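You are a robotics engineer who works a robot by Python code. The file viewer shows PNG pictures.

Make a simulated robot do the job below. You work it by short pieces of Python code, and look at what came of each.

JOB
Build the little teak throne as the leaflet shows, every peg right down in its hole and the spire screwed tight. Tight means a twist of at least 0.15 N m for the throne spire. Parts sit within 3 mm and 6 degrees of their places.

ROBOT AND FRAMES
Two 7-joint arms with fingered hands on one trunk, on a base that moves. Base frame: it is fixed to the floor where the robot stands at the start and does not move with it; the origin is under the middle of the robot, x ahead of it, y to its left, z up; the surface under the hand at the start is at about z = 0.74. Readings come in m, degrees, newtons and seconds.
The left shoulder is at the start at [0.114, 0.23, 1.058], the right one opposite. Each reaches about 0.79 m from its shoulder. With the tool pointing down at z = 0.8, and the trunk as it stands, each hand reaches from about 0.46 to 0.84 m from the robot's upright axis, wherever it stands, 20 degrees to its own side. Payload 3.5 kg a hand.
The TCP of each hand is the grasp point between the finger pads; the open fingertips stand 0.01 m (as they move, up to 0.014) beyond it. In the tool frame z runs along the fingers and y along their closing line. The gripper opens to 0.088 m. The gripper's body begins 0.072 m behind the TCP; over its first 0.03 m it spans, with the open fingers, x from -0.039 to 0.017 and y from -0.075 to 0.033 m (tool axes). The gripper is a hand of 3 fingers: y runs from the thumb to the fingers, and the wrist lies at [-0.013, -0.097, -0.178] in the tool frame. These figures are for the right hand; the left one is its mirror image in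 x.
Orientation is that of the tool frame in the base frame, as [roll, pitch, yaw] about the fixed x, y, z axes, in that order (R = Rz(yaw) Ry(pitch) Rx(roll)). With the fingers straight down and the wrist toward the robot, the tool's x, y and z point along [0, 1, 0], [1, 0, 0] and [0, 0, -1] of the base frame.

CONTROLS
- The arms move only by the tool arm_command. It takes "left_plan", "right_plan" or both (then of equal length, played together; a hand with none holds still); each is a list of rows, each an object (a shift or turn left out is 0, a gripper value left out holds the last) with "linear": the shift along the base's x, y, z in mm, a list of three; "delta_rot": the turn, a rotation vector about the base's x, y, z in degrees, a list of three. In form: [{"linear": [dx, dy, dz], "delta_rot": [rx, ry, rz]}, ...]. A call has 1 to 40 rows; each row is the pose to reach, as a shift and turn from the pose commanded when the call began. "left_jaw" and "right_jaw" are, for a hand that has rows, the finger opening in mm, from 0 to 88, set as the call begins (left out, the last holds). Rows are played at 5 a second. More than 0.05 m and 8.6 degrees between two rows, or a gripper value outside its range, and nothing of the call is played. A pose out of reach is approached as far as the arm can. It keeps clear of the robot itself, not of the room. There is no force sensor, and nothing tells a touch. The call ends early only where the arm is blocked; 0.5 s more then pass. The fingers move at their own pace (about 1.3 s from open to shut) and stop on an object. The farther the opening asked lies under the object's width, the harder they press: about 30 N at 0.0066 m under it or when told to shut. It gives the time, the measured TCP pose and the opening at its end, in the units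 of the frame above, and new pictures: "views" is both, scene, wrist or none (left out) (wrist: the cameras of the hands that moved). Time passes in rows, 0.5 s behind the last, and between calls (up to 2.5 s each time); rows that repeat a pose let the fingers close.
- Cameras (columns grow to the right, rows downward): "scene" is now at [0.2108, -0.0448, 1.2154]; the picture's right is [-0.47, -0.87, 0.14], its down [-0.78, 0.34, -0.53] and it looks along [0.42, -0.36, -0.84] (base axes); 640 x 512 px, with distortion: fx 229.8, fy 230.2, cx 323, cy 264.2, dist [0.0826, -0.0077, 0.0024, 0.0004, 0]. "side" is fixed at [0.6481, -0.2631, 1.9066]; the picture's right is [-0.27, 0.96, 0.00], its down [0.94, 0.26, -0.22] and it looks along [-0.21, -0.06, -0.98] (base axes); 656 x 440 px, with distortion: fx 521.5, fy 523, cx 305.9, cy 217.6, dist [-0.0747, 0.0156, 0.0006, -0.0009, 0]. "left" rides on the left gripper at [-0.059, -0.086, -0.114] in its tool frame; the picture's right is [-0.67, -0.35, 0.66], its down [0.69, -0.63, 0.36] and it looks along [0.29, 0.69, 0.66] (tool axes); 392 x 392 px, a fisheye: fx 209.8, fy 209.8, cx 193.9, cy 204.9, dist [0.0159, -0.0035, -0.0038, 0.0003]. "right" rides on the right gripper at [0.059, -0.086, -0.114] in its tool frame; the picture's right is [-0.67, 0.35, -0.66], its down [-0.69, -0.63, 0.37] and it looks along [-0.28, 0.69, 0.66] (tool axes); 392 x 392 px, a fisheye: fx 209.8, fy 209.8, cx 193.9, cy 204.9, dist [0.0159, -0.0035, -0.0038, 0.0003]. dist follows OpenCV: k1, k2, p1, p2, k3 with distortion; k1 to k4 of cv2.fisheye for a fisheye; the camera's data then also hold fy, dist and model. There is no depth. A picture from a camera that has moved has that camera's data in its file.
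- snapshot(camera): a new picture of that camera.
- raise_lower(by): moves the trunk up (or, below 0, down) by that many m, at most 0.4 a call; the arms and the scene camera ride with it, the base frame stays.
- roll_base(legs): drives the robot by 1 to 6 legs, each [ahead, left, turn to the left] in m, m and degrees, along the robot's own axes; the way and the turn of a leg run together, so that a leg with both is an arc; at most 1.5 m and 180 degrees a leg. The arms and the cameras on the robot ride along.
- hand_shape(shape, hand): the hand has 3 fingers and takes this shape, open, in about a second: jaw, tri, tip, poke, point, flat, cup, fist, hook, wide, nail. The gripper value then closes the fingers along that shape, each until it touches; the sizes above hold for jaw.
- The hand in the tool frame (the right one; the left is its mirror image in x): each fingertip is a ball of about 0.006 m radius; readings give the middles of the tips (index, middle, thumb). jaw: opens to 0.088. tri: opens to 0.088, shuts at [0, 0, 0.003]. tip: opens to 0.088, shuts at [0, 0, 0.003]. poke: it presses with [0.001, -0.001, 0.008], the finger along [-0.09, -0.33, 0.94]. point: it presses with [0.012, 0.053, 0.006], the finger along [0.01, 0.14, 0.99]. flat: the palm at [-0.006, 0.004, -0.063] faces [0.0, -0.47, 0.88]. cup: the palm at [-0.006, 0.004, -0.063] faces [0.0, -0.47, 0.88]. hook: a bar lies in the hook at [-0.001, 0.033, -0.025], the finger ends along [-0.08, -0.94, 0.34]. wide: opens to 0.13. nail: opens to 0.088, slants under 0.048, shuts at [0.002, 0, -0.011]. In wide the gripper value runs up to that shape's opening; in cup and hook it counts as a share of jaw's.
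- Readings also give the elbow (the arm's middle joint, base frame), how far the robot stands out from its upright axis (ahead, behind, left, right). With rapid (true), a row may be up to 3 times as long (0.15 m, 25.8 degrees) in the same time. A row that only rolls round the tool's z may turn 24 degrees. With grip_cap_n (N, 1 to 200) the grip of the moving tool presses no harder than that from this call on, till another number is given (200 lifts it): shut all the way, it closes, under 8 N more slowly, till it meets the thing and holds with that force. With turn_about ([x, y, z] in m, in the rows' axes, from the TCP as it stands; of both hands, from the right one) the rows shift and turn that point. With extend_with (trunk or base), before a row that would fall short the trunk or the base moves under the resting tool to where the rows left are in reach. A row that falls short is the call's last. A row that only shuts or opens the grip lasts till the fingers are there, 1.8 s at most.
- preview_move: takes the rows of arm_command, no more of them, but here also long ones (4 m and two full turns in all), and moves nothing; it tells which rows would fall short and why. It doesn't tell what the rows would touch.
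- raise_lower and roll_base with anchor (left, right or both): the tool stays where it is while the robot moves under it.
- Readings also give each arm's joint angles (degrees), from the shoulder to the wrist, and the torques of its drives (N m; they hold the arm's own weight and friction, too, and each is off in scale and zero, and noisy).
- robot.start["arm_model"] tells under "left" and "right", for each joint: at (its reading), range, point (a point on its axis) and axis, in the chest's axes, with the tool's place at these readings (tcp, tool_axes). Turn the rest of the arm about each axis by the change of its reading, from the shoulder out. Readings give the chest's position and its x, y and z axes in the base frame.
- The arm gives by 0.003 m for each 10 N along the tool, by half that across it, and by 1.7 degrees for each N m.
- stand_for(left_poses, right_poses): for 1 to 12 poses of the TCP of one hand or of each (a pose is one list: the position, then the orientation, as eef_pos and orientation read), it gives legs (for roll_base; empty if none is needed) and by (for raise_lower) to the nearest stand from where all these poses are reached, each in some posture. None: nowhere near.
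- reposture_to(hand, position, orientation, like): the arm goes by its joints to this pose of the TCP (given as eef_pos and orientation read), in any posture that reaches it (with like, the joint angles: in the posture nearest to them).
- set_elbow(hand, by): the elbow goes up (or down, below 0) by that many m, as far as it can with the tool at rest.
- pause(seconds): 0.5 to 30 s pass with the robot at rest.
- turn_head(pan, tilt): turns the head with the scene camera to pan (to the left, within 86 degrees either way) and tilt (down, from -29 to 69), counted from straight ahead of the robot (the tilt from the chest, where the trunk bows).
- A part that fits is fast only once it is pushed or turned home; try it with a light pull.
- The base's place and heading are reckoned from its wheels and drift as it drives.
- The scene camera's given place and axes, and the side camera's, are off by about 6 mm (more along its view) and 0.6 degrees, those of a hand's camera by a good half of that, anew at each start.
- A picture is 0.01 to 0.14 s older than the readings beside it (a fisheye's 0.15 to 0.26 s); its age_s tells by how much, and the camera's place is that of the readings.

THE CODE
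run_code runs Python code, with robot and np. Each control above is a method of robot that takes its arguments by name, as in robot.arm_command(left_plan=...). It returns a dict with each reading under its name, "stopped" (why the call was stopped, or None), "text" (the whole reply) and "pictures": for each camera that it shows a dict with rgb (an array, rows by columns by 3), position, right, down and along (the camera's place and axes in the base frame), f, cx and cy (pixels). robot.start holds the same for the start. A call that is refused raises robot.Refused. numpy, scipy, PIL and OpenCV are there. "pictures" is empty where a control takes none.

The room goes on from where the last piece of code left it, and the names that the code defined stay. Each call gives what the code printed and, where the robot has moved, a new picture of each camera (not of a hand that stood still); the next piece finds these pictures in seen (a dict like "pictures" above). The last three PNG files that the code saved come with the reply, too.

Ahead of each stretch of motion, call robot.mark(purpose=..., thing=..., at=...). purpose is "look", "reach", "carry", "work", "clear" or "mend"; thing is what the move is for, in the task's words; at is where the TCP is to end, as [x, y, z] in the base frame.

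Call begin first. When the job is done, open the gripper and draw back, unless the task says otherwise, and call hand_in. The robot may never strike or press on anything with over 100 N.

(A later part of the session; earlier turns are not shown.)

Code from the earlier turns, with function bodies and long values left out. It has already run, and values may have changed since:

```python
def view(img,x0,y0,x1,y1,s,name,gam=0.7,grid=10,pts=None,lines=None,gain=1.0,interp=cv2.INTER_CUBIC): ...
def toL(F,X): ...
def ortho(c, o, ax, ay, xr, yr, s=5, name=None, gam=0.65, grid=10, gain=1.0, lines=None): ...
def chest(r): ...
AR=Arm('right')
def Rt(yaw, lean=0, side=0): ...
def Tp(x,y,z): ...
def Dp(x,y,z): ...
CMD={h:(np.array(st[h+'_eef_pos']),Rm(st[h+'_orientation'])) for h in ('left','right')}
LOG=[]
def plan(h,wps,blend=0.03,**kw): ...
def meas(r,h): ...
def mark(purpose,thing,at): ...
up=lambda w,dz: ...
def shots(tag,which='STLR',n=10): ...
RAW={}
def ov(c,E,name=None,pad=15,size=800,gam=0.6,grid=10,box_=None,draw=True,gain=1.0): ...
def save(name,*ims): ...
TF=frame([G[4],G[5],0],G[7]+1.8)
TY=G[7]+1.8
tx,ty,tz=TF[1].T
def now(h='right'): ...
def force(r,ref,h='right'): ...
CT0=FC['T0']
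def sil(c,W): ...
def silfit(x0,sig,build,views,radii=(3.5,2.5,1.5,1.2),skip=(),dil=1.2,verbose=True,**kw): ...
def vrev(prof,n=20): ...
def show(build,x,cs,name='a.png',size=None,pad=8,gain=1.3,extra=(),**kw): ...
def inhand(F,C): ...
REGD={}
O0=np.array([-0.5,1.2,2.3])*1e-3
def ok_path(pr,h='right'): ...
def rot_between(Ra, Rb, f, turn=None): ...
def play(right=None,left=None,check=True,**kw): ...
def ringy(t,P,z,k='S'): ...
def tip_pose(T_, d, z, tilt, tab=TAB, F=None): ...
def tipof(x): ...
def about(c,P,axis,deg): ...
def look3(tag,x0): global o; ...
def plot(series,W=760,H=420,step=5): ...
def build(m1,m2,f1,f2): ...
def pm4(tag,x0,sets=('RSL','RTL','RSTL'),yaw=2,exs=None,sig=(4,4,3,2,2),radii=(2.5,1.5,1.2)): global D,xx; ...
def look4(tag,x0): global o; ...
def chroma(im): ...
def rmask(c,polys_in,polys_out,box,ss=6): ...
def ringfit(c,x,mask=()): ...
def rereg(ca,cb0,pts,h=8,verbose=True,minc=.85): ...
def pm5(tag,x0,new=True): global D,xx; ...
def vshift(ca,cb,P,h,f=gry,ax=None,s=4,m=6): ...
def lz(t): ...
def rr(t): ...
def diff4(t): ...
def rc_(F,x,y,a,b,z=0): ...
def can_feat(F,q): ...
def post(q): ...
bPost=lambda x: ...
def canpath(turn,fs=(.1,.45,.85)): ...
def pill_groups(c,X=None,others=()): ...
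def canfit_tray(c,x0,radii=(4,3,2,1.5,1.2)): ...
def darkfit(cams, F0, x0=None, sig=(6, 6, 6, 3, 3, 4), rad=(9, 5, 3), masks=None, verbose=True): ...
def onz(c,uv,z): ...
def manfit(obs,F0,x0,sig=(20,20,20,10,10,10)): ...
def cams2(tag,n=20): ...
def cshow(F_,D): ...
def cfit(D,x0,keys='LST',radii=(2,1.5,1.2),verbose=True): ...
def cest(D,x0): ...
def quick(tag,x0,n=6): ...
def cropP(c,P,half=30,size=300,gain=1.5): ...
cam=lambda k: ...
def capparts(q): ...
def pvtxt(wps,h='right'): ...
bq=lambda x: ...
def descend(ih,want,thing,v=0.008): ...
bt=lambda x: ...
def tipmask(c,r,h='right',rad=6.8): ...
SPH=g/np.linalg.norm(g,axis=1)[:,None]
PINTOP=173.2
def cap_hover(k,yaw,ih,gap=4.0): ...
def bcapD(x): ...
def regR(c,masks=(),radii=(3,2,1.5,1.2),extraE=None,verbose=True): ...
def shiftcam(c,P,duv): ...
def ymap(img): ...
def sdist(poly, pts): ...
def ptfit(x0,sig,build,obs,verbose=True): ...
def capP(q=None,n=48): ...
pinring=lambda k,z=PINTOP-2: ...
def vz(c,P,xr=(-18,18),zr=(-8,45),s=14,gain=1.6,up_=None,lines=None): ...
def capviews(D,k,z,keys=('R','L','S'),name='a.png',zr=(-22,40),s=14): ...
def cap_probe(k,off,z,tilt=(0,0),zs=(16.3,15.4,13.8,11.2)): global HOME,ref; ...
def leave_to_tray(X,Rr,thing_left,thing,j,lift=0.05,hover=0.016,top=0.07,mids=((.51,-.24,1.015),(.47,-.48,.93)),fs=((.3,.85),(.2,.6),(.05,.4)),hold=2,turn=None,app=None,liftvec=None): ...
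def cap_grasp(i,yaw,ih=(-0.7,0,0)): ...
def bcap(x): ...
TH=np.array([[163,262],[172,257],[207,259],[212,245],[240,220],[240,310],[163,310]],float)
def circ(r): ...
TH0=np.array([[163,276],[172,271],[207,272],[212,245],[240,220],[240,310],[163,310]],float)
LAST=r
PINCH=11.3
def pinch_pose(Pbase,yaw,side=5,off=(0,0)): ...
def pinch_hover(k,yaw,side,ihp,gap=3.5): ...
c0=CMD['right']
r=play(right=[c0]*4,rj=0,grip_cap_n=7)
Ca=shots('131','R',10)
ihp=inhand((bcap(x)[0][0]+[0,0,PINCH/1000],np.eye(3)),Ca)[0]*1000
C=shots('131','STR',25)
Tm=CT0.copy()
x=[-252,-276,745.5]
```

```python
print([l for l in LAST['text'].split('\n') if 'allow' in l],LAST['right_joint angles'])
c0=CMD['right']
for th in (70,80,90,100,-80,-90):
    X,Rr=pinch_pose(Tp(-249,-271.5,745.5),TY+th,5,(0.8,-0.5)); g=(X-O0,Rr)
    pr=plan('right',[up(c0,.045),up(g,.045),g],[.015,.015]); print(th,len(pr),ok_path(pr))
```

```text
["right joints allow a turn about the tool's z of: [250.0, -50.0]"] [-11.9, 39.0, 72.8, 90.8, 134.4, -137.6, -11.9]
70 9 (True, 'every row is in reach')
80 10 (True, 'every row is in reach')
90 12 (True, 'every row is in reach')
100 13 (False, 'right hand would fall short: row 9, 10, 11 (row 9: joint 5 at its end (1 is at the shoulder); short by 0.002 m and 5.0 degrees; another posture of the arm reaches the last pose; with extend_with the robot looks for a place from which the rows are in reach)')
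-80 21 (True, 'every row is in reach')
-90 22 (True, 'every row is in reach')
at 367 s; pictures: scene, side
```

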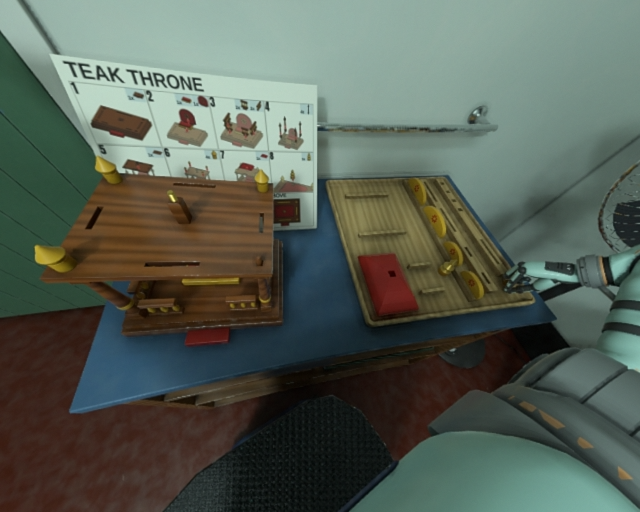

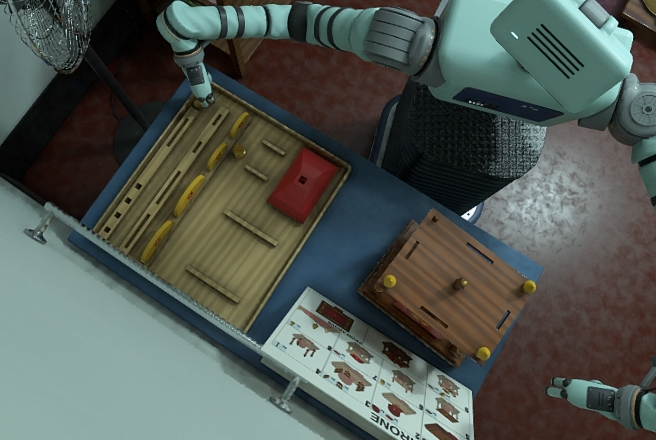

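```python
q=np.array(LAST['right_joint angles']); ch=chest(LAST); E=[]
X,Rr=pinch_pose(Tp(-249,-271.5,745.5),TY+82,5,(0.8,-0.5)); g=(X-O0,Rr)
for w in plan('right',[up(c0,.045),up(g,.045),g],[.015,.015]):
    q,e=AR.ik(w[0],w[1],q,ch); _,_,P,A=AR.fk(q,ch)
print(q.round(0),P.round(3))
wr=X+Rr@np.array([-.013,-.097,-.178])
ball=lambda c,r_:[e for e in sil(Tm,[c+SPH*r_])]
ov(Tm,[P,*ball(wr,.05),*ball(P[4],.05),*ball(P[5],.05)],name='a.png',box_=(0,0,330,220),size=1320,grid=0,gain=1.4)
def tri2(ca,ua,cb,ub):
    da=ca.ray(np.array([ua],float))[0]; db=cb.ray(np.array([ub],float))[0]; t=np.linalg.lstsq(np.c_[da,-db],cb.p-ca.p,rcond=None)[0]; return ca.p+da*t[0],cb.p+db*t[1]
Sf=REGD['S116'][1]
print(tri2(Tm,(85,58),Sf,(605,272)),tri2(Tm,(45,35),Sf,(630,230)))
```

```text
[ -11.   61.   51.   66.  155. -150.  -40.] [[ 0.093 -0.173  1.026]
 [ 0.089 -0.24   1.028]
 [ 0.065 -0.319  0.99 ]
 [ 0.032 -0.514  0.912]
 [ 0.075 -0.599  0.909]
 [ 0.203 -0.744  0.934]
 [ 0.214 -0.712  0.89 ]]
(array([ 0.145 , -0.9892,  0.696 ]), array([ 0.1125, -0.9948,  0.713 ])) (array([ 0.1635, -1.032 ,  0.8185]), array([ 0.1781, -1.0289,  0.8098]))
at 367 s; pictures: a.png
```

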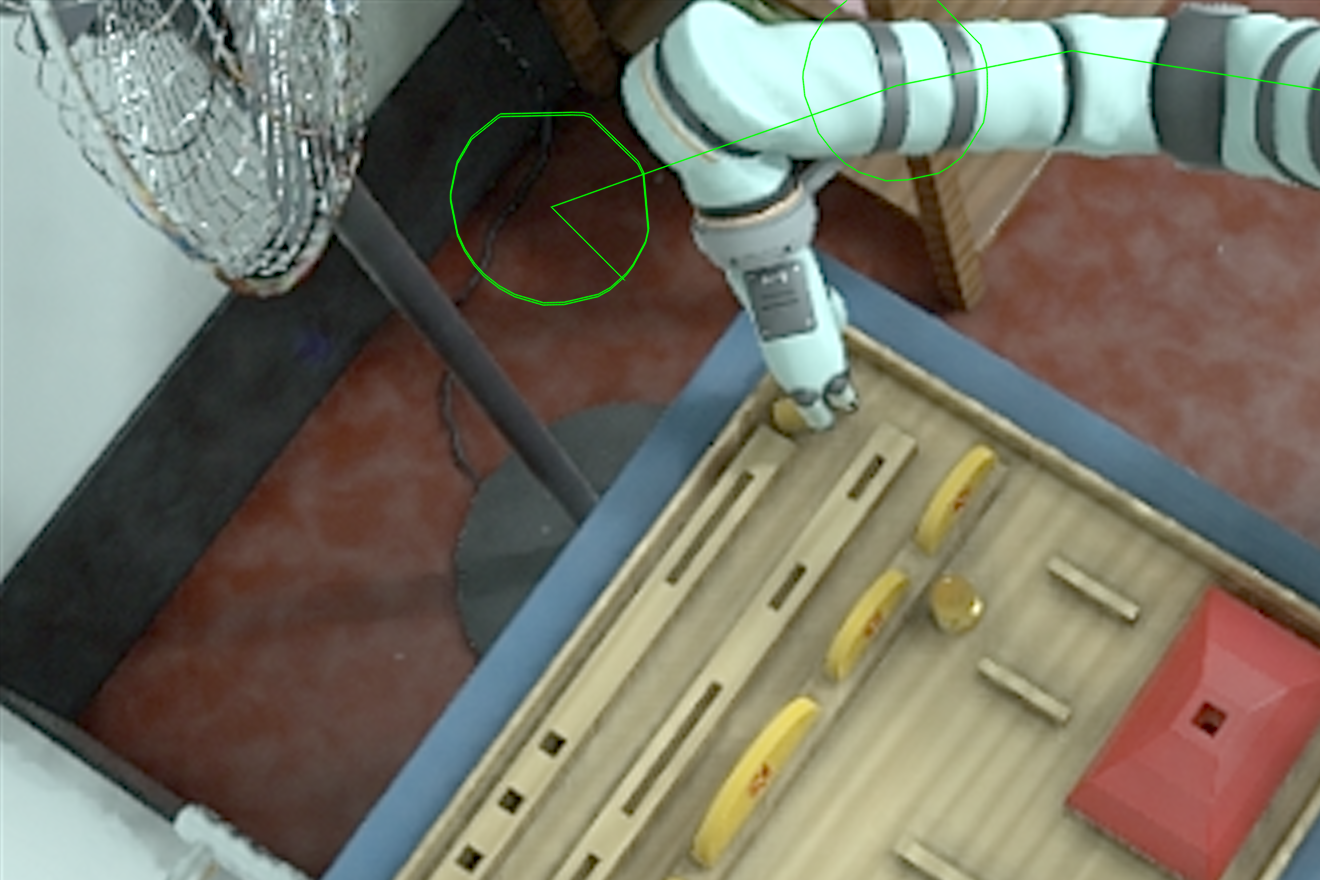

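```python
c0=CMD['right']; mark('mend','gold cap',X+[0,0,.03])
pr=plan('right',[(c0[0]+[0,0,.043],rot_between(c0[1],Rr,.15)),up(g,.045),up(g,.028)],[.012,.008],v=.016,v0=.5,v1=.2)
r=play(right=pr,rj=28); print(r['right_joint angles'],(np.array(r['right_fingertips'])*1000).round(1).tolist())
C=shots('132','RS',20)
x=silfit([-249,-271.5,745.5],[5,5,.5],bcap,[(C['R'],[TH0-[0,3]])],radii=(4,3,2,1.5,1.2))
ihp=inhand((bcap(x)[0][0]+[0,0,PINCH/1000],np.eye(3)),C)[0]*1000; print(ihp.round(1),(toL(TF,now()[0])*1000).round(1))
show(bcap,x,[C['R']],size=700,gain=2,pad=45)
save('b.png',*[ortho(C['R'],Tp(0,0,z),tx,ty,(-300,-215),(-320,-235),s=6,gain=1.8) for z in (745.5,759,762.7)])
```

```text
t=369.7 right pos [ 0.218  -0.6433  0.7869] err [-1.2  0.9  1.5] rot [ 0.04  0.09 -0.24] w 26.7 tq [-1.68, 11.2, 5.28, 1.68, 0.17, 0.28, 0.0] stop None
[-22.1, 66.4, 50.6, 68.7, 160.1, -138.9, -46.2] [[0.5, 19.4, 3.6], [-7.2, -2.9, -40.4], [0.0, -21.3, 2.4]]
fit [-249.04 -275.32  745.7 ]
[-2.6 -5.1 28.5] [-248.4 -270.4  785.7]
at 370 s; pictures: scene, right, side, a.png, b.png
```

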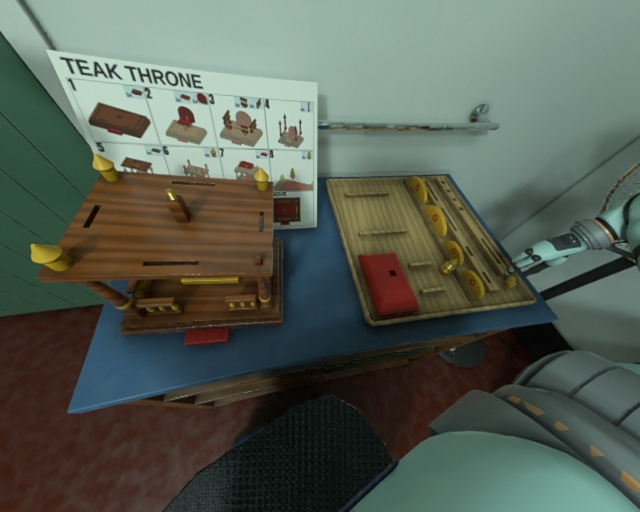

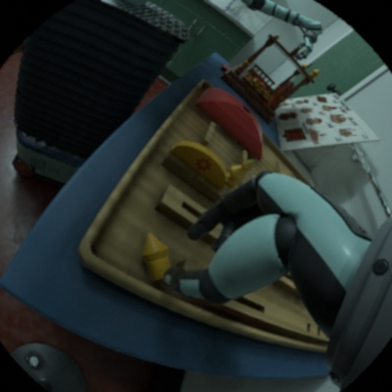

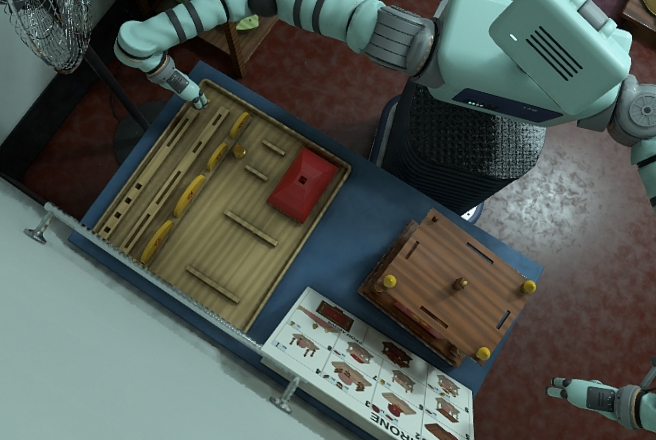

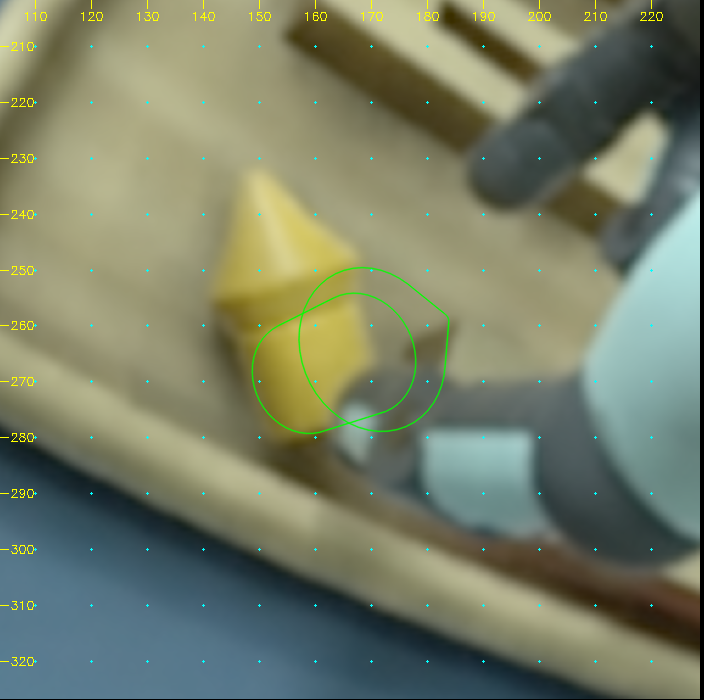

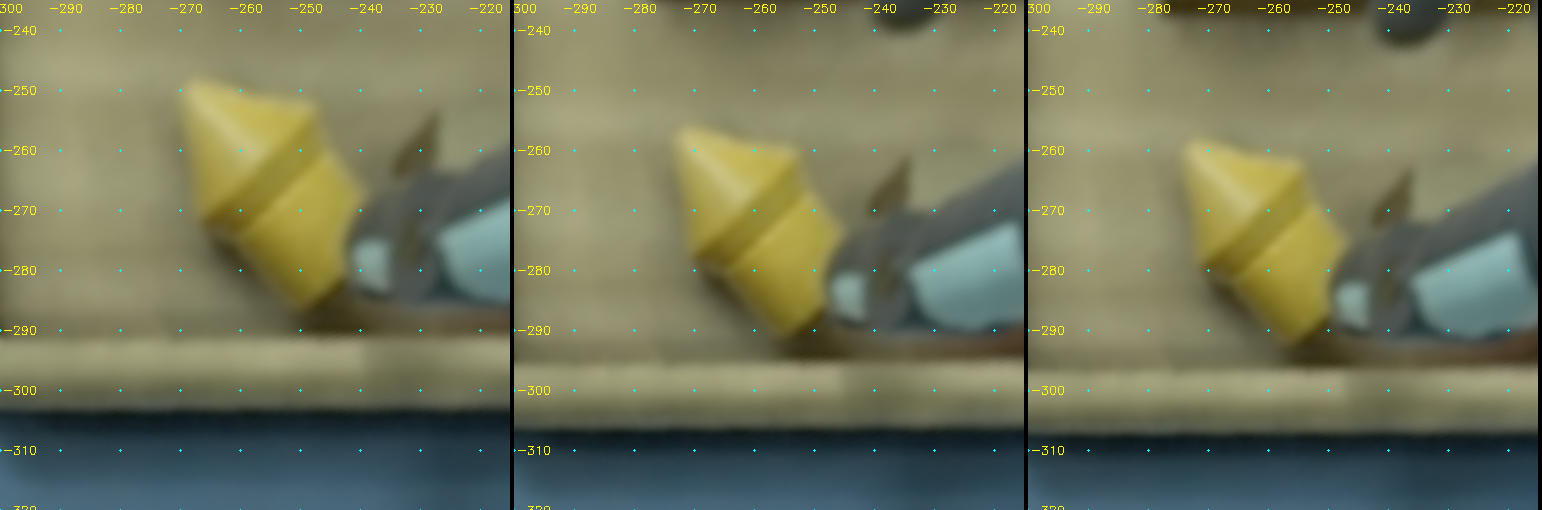

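```python
def lieF(x):
    az,el=np.radians(x[3]),np.radians(x[4]); a=TF[1]@np.array([np.cos(az)*np.cos(el),np.sin(az)*np.cos(el),np.sin(el)])
    yv=np.cross(a,[0,0,1.]); yv/=np.linalg.norm(yv); xv=np.cross(yv,a)
    return (Tp(*x[:3]),np.c_[xv,yv,a])
def capQ(n=40):
    return [vrev([(8.7,0),(8.7,17.3)],n),vrev([(8.7,17.3),(11.5,20.9),(1.3,37.4)],n)]
blie=lambda x:(lieF(x),capQ())
TH1=np.array([[162,272],[170,265],[207,268],[212,245],[240,220],[240,310],[175,295],[162,281]],float)
xl=silfit([-249,-282,754.2,127,7.7],[4,4,.7,15,2],blie,[(C['R'],[TH1])],radii=(5,4,3,2,1.5,1.2))
C=shots('132','RST',25); Tm=CT0.copy(); Tm.img=C['T'].img
show(blie,xl,[C['R'],C['S'],Tm],gain=1.8,pad=12)
save('b.png',ortho(C['R'],Tp(0,0,762.7),tx,ty,(-300,-205),(-310,-215),s=8,gain=1.8),ortho(C['R'],Tp(0,0,745.5),tx,ty,(-300,-205),(-310,-215),s=8,gain=1.8))
print(LAST['chest position'],LAST['chest axes'],LAST['robot x, y, heading'])
```

```text
fit [-245.95 -282.95  753.85  133.81    4.6 ]
[0.0596, -0.0019, 1.0353] [[0.9571, 0.0004, -0.2898], [0.0, 1.0, 0.0012], [0.2898, -0.0012, 0.9571]] [0.0011, 0.001, -0.2]
at 370 s; pictures: a.png, b.png
```

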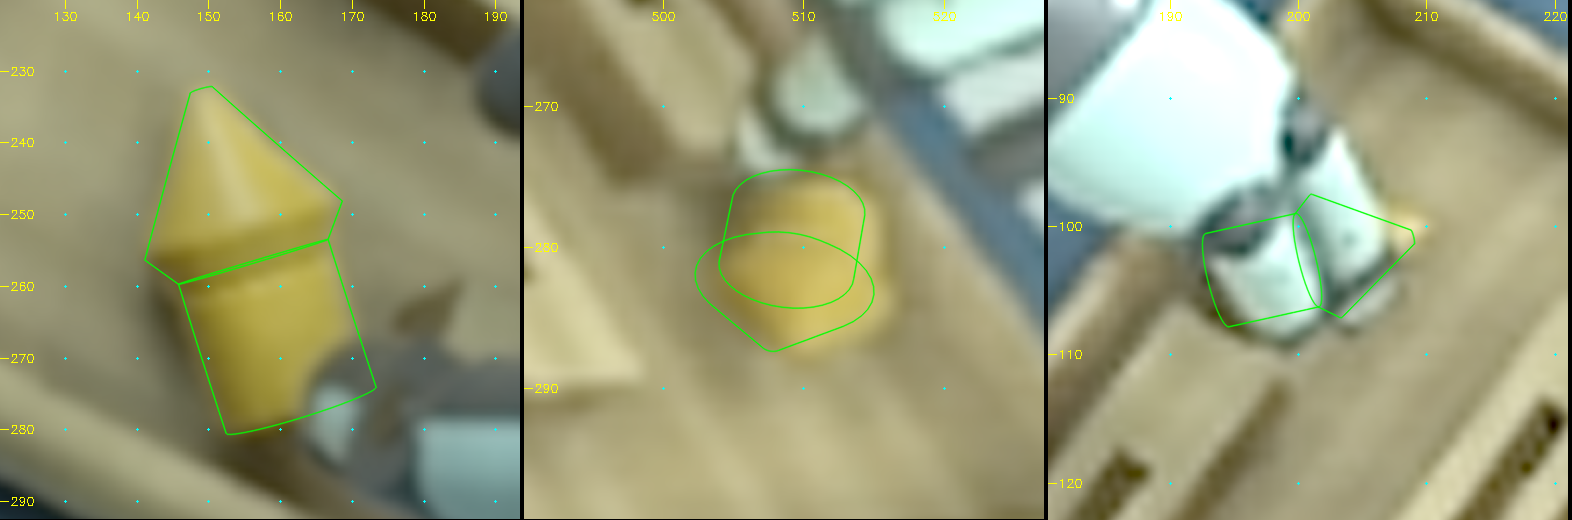

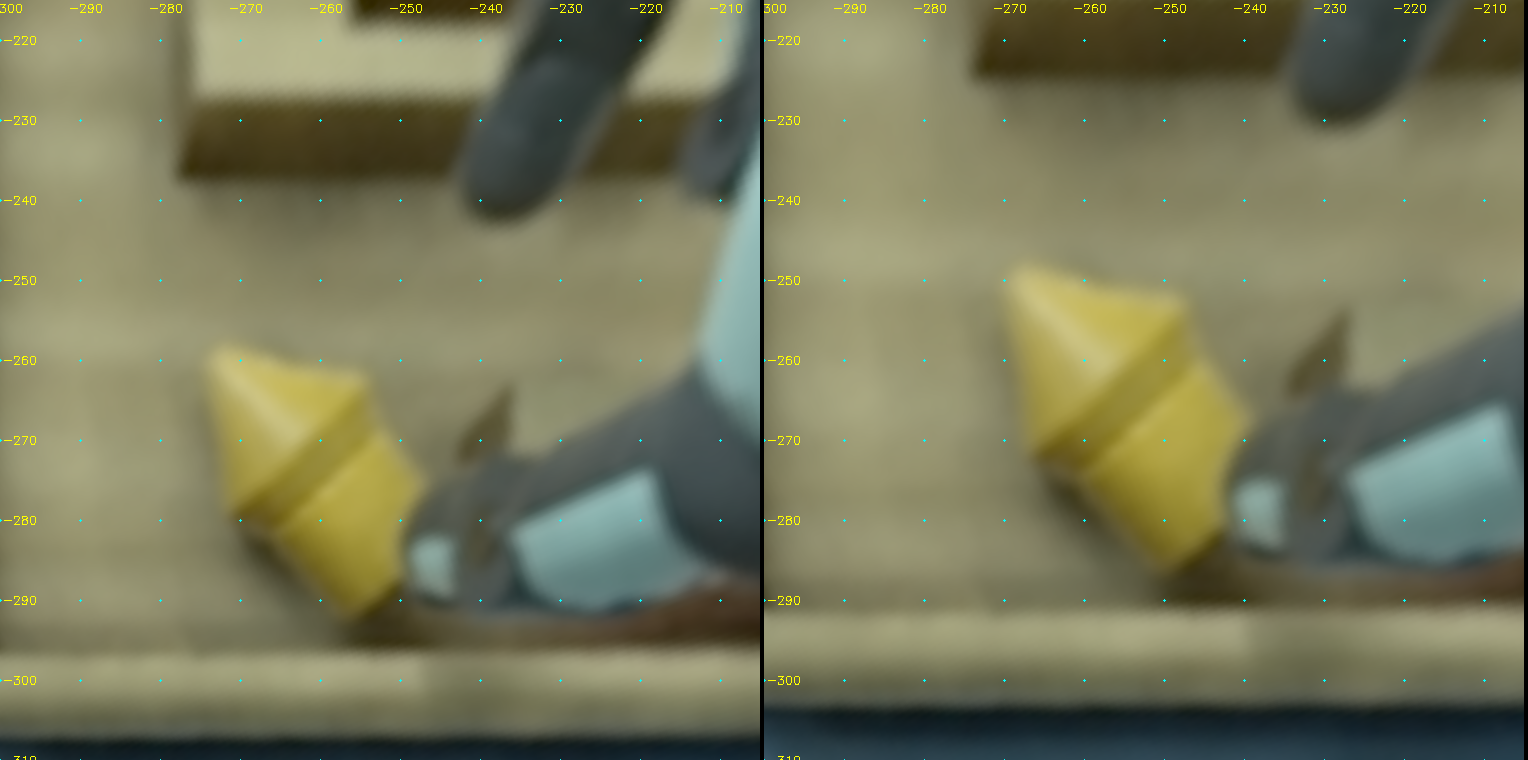

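```python
Fl=lieF([-246,-283,754.0,134,6.5]); PZ=13.0
Ppin=Fl[0]+Fl[1][:,2]*PZ/1000
Rg_=Rt(TY+44,0,-45); Xg=Ppin+[0,0,.0008]-Rg_@np.array([0,0,.003])
IHl=(Rg_.T@(Fl[0]-Xg),Rg_.T@Fl[1]); print((IHl[0]*1000).round(1),IHl[1][:,2].round(3))
alpha=np.degrees(np.arctan2(IHl[1][0,2],-IHl[1][2,2])); print(alpha)
c0=CMD['right']; g=(Xg-O0,Rg_)
p1=plan('right',[(g[0]+[0,0,.04],Rg_),g],[.01]); print(len(p1),ok_path(p1))
def pvlong(wps):
    t=pvtxt(wps); return t[:230]
for yaw in (-40,-25,-10,5,20,35,50):
    Rp=Rt(yaw,0,alpha); tp=(Dp(-75,-105,PINTOP+4)-Rp@IHl[0]-O0,Rp)
    wps=[(g[0]+[0,0,.04],Rg_),g,up(g,.08),(np.array([.36,-.52,.93]),rot_between(Rg_,Rp,.45)),(np.array([.42,-.27,1.0]),rot_between(Rg_,Rp,.9)),up(tp,.03),tp,up(tp,-.023)]
    print(yaw,pvlong(wps))
```

```text
[-7.5 -0.  13.7] [ 0.623 -0.    -0.783]
38.5
13 (True, 'every row is in reach')
-40 right hand would fall short: row 5, 6, 7, 8 (row 5: joint 4 at its end (1 is at the shoulder); short by 0.078 m and 14.0 degrees; the last pose is in reach with the trunk moved by 0.15 m; with extend_with the robot looks for a pla
-25 right hand would fall short: row 6, 7, 8 (row 6: joint 4 at its end (1 is at the shoulder); short by 0.174 m and 10.0 degrees; the last pose is in reach with the trunk moved by 0.15 m; with extend_with the robot looks for a place 
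-10 right hand would fall short: row 6, 7, 8 (row 6: joint 4 at its end (1 is at the shoulder); short by 0.111 m and 6.0 degrees; the last pose is in reach with the trunk moved by 0.15 m; with extend_with the robot looks for a place f
5 right hand would fall short: row 7, 8 (row 7: joint 4 at its end (1 is at the shoulder); short by 0.016 m and 0.0 degrees; the last pose is in reach with the trunk moved by 0.05 m; with extend_with the robot looks for a place from
20 every row is in reach
35 every row is in reach
50 every row is in reach
at 370 s; pictures: scene, side
```

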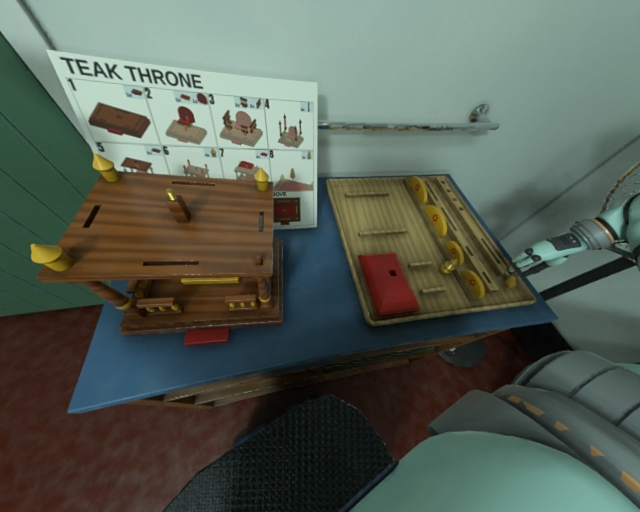

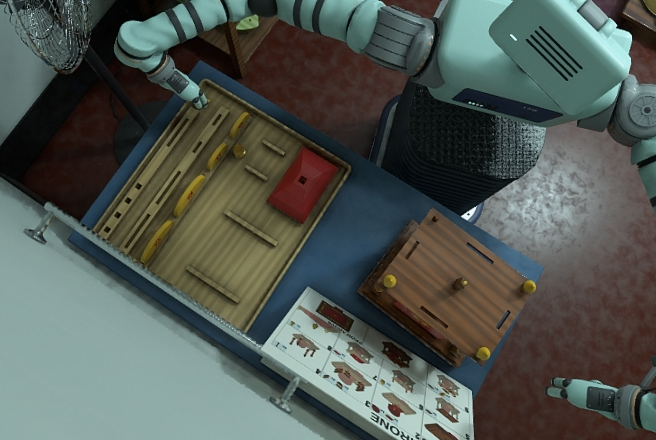

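```python
T0=REGD['T13'][1]
Tm2=CT0.copy(); Tm2.img=RAW['T116'].img
leg=Tm.onz(np.array([[241,76]]),0.0)[0]; print('leg foot',leg.round(3))
E=[np.array([leg,leg+[0,0,z]]) for z in (.9,)]+[(np.array([leg+[0,0,z],leg+[0.03,0,z]]),(255,0,255)) for z in (.2,.4,.6,.8)]
q=np.array(LAST['right_joint angles']); ch=chest(LAST)
for w in p1:
    q,e=AR.ik(w[0],w[1],q,ch); _,_,P,A=AR.fk(q,ch)
print(q.round(0),P.round(3)); camp=Xg+Rg_@np.array([.065,-.086,-.114]); print(camp.round(3))
a=ov(Tm2,E+[(P,(255,255,0))]+ball(camp,.025),box_=(130,0,400,180),size=1300,grid=0,gain=1.5)
save('a.png',a)
```

```text
leg foot [-0.231 -0.767  0.   ]
[   3.   13.   89.  114.   99. -110.  -69.] [[ 0.095 -0.173  1.025]
 [ 0.096 -0.241  1.025]
 [ 0.075 -0.261  0.94 ]
 [ 0.029 -0.336  0.746]
 [ 0.04  -0.427  0.777]
 [ 0.072 -0.581  0.891]
 [ 0.115 -0.594  0.86 ]]
[ 0.077 -0.566  0.793]
at 370 s; pictures: a.png
```

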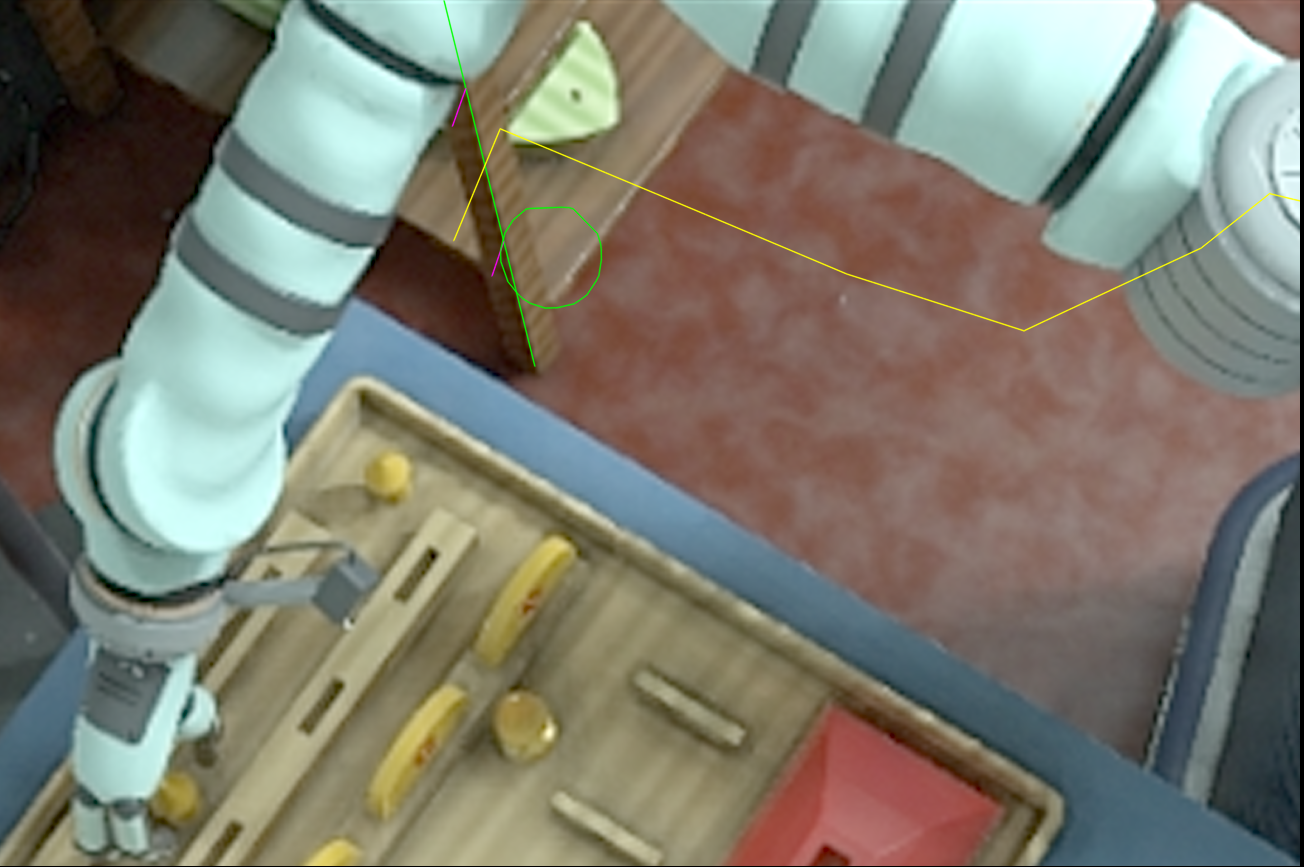

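```python
c0=CMD['right']; mark('mend','gold cap',Xg+[0,0,.022])
pr=plan('right',[(0.5*(c0[0]+g[0])+[0,0,.018],rot_between(c0[1],Rg_,.6)),up(g,.022)],[.01],v0=.5,v1=.15)
r=play(right=pr); print(r['right_joint angles'],r['right_elbow'],(np.array(r['right_fingertips'])*1000).round(1).tolist())
C=shots('133','RST',20); Tm=CT0.copy(); Tm.img=C['T'].img
xl=silfit([-247,-281,754.0,134,6.5],[4,4,.5,8,1],blie,[(C['R'],[TH1])],radii=(5,4,3,2,1.5,1.2))
Fl=lieF(xl); ihp=inhand((Fl[0]+Fl[1][:,2]*PZ/1000,Fl[1]),C); print((ihp[0]*1000).round(1),ihp[1][:,2].round(3))
show(blie,xl,[C['R'],C['S'],Tm],gain=1.8,pad=22)
save('b.png',ortho(C['R'],Tp(0,0,762.7),tx,ty,(-300,-205),(-310,-215),s=8,gain=1.8))
```

```text
t=373.0 right pos [ 0.2107 -0.6409  0.7799] err [0.  1.7 1.8] rot [ 0.27 -0.1  -0.03] w 26.7 tq [-2.48, 8.57, 1.68, 3.93, 0.17, 0.48, 0.01] stop None
[1.0, 15.1, 89.4, 116.7, 102.3, -112.1, -63.3] [0.0198, -0.3491, 0.7537] [[0.5, 19.4, 3.6], [-7.2, -2.9, -40.4], [0.0, -21.3, 2.4]]
fit [-244.06 -283.34  754.51  135.37    5.79]
[12.9  0.5 21.1] [ 0.633 -0.024 -0.774]
at 373 s; pictures: scene, right, side, a.png, b.png
```

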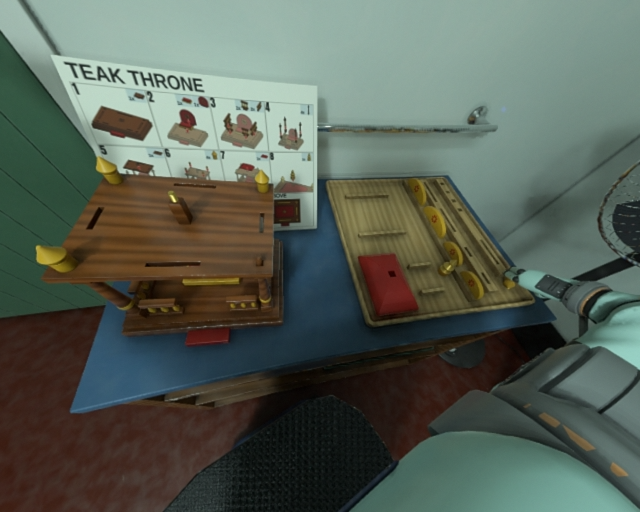

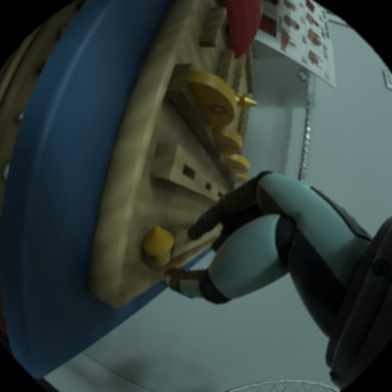

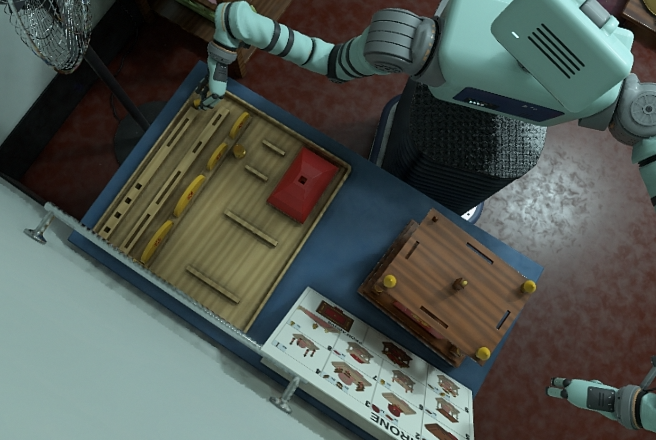

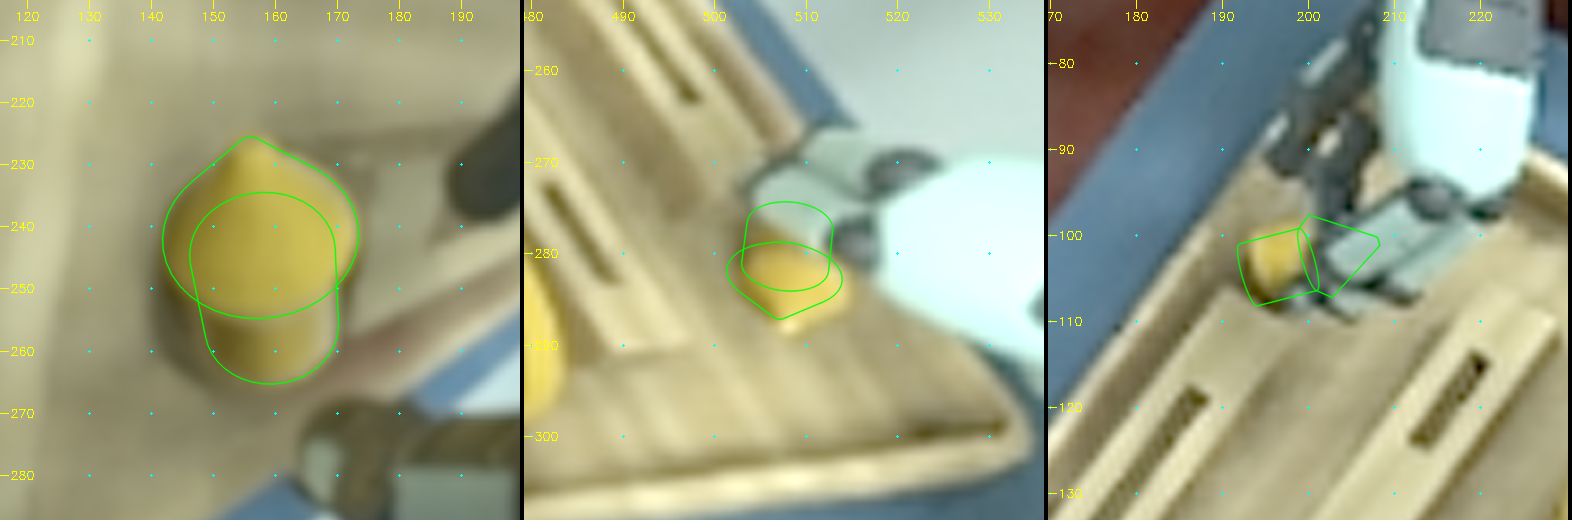

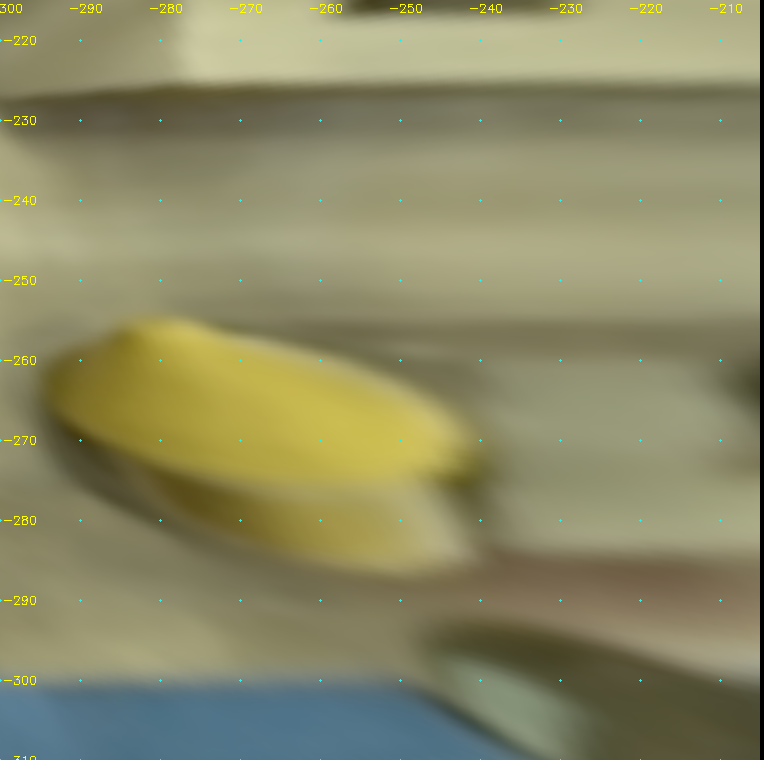

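```python
c0=CMD['right']; axh=Fl[1][:,2]*[1,1,0]; axh/=np.linalg.norm(axh)
w=(c0[0]+np.array([0,0,-.0207])-axh*.001-c0[1][:,1]*.0005,c0[1]); mark('mend','gold cap',w[0]+O0)
r=play(right=[c0]+plan('right',[w],v=.005,v1=.15),rj=24); print(force(r,LOG[-2][0]),(np.array(r['right_fingertips'])*1000).round(1).tolist())
C=shots('134','RST',20); Tm=CT0.copy(); Tm.img=C['T'].img
xl=silfit([-245.5,-283.2,754.2,135,6],[1.2,3,1.5,3,1],blie,[(C['R'],[TH1-[0,3]])],radii=(4,3,2,1.5,1.2))
Fl=lieF(xl); ihp=inhand((Fl[0]+Fl[1][:,2]*14/1000,Fl[1]),C); print((ihp[0]*1000).round(1),ihp[1][:,2].round(3))
show(blie,xl,[C['R'],C['S'],Tm],gain=1.8,pad=18)
```

```text
t=375.1 right pos [ 0.2094 -0.642   0.76  ] err [-1.3  1.7  2.6] rot [ 0.22 -0.21  0.04] w 24.4 tq [-2.07, 7.64, 1.75, 4.13, 0.14, 0.54, -0.03] stop None
[-0.05  1.9  -1.11 -0.4  -0.2  -0.3 ] [[-0.1, 17.8, 3.0], [-6.5, -2.3, -39.0], [1.0, -19.1, 1.9]]
fit [-245.69 -282.24  755.14  136.4     6.48]
[ 2.2 -0.2  2.3] [ 0.624 -0.04  -0.781]
at 375 s; pictures: scene, right, side, a.png
```

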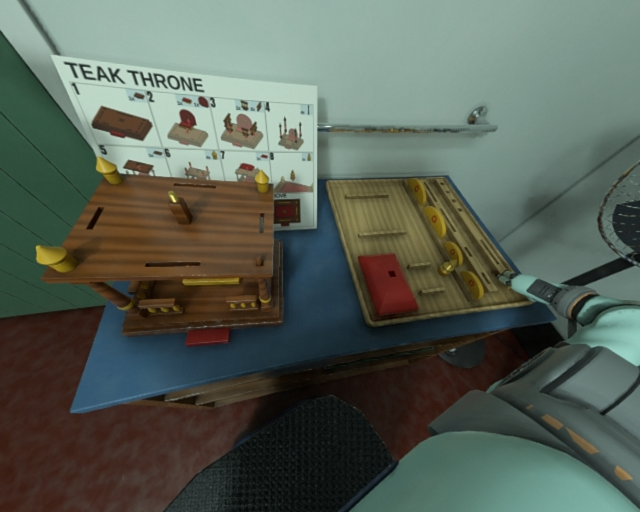

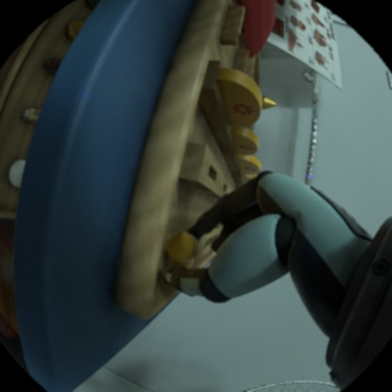

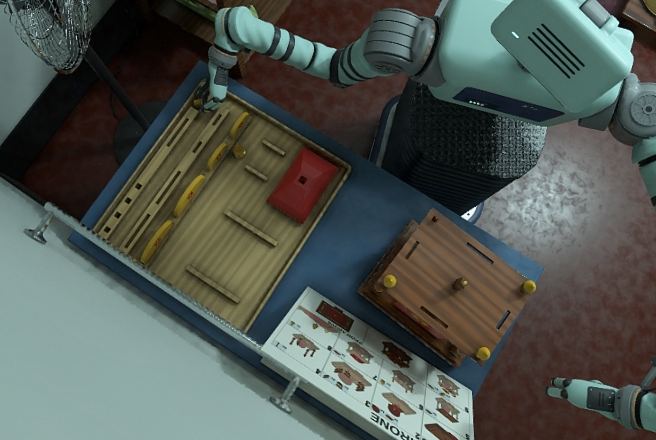

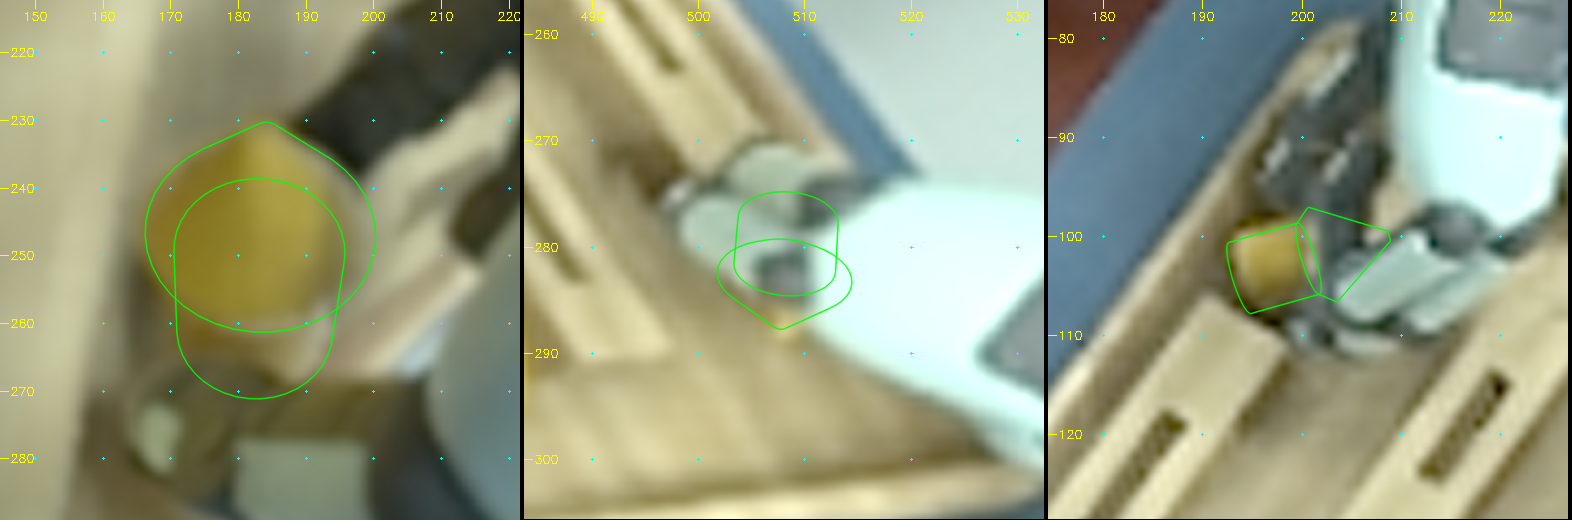

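```python
c0=CMD['right']; mark('mend','gold cap',meas(LAST,'right')[0])
r=play(right=[c0]*3,rj=0,grip_cap_n=5); print((np.array(r['right_fingertips'])*1000).round(1).tolist())
C=shots('135','RST',15); Tm=CT0.copy(); Tm.img=C['T'].img
show(blie,xl,[C['R'],C['S'],Tm],gain=1.8,pad=18)
```

```text
t=376.6 right pos [ 0.2094 -0.642   0.7599] err [-1.3  1.7  2.5] rot [ 0.22 -0.21  0.04] w 12.8 tq [-2.36, 7.99, 1.82, 4.26, 0.24, 0.5, 0.0] stop None
[[0.6, 11.8, 2.2], [-7.3, -3.2, -45.0], [0.0, -12.6, 2.2]]
at 377 s; pictures: scene, right, side, a.png
```

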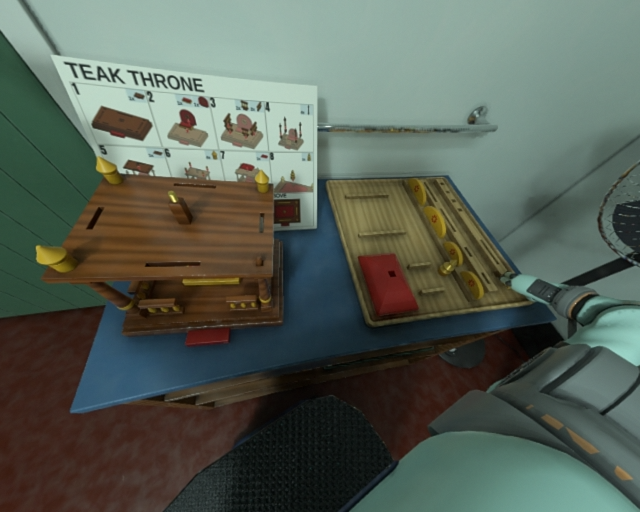

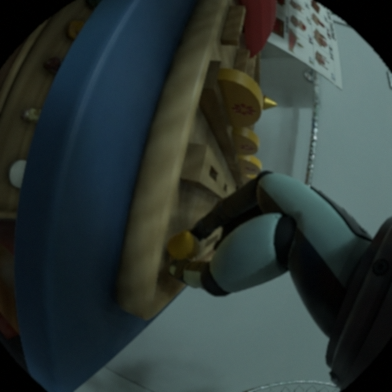

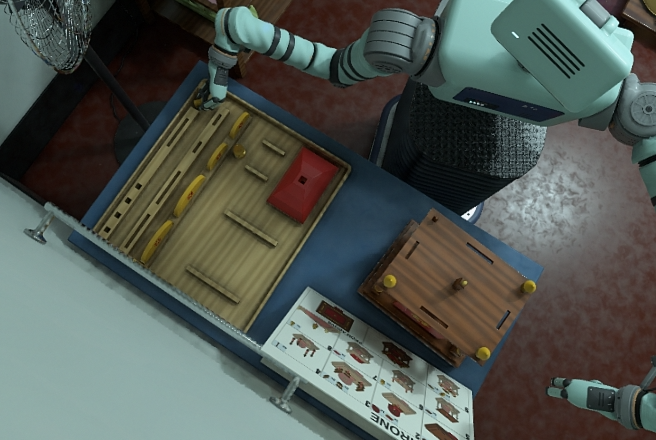

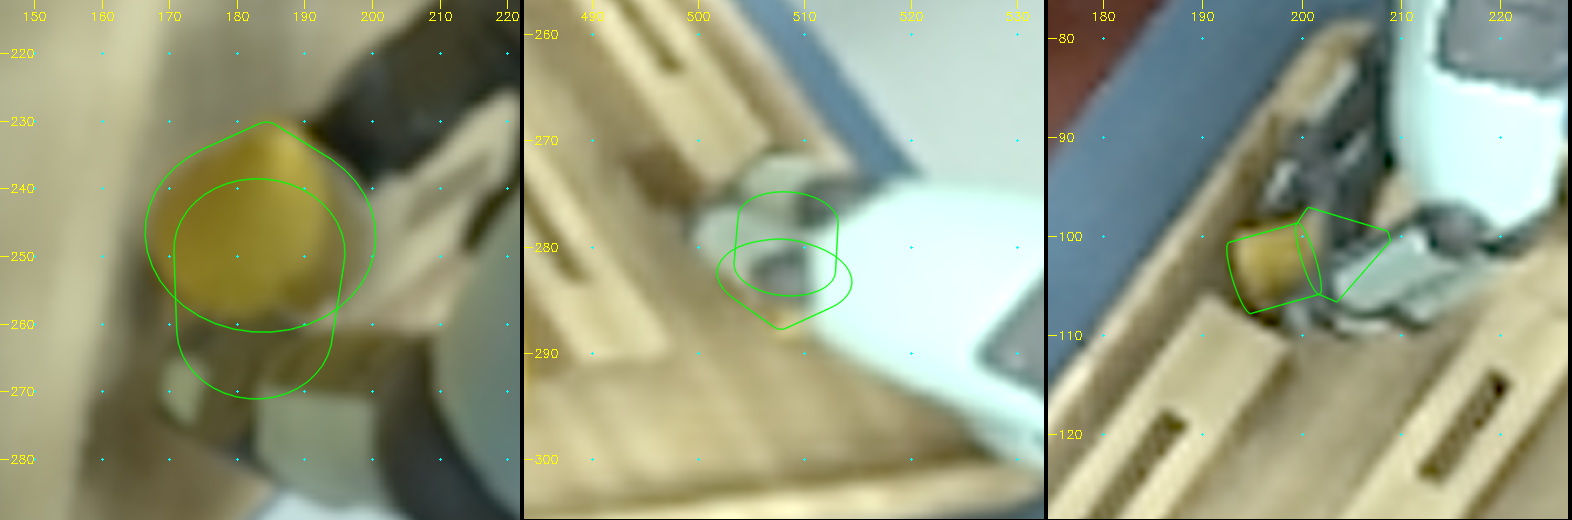

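```python
c0=CMD['right']; mark('mend','gold cap',c0[0]+[0,0,.01])
r=play(right=[(c0[0]+axh*a/1000+[0,0,z/1000],c0[1]) for a,z in ((0,1.5),(1,4.5),(2,8))]); print((np.array(r['right_fingertips'])*1000).round(1).tolist())
C=shots('136','RT',15)
save('a.png',view(RAW['R135'].img,150,215,220,285,11,None,gam=.6,gain=2.2,grid=10),view(C['R'].img,150,215,220,285,11,None,gam=.6,gain=2.2,grid=10))
```

```text
t=377.5 right pos [ 0.2094 -0.6413  0.7678] err [-0.4  0.7  2.4] rot [ 0.24 -0.04 -0.1 ] w 13.4 tq [-2.6, 8.43, 1.96, 4.02, 0.25, 0.48, -0.06] stop None
[[0.6, 11.8, 2.2], [-7.7, -3.1, -47.3], [0.0, -12.6, 2.2]]
at 378 s; pictures: scene, right, side, a.png
```

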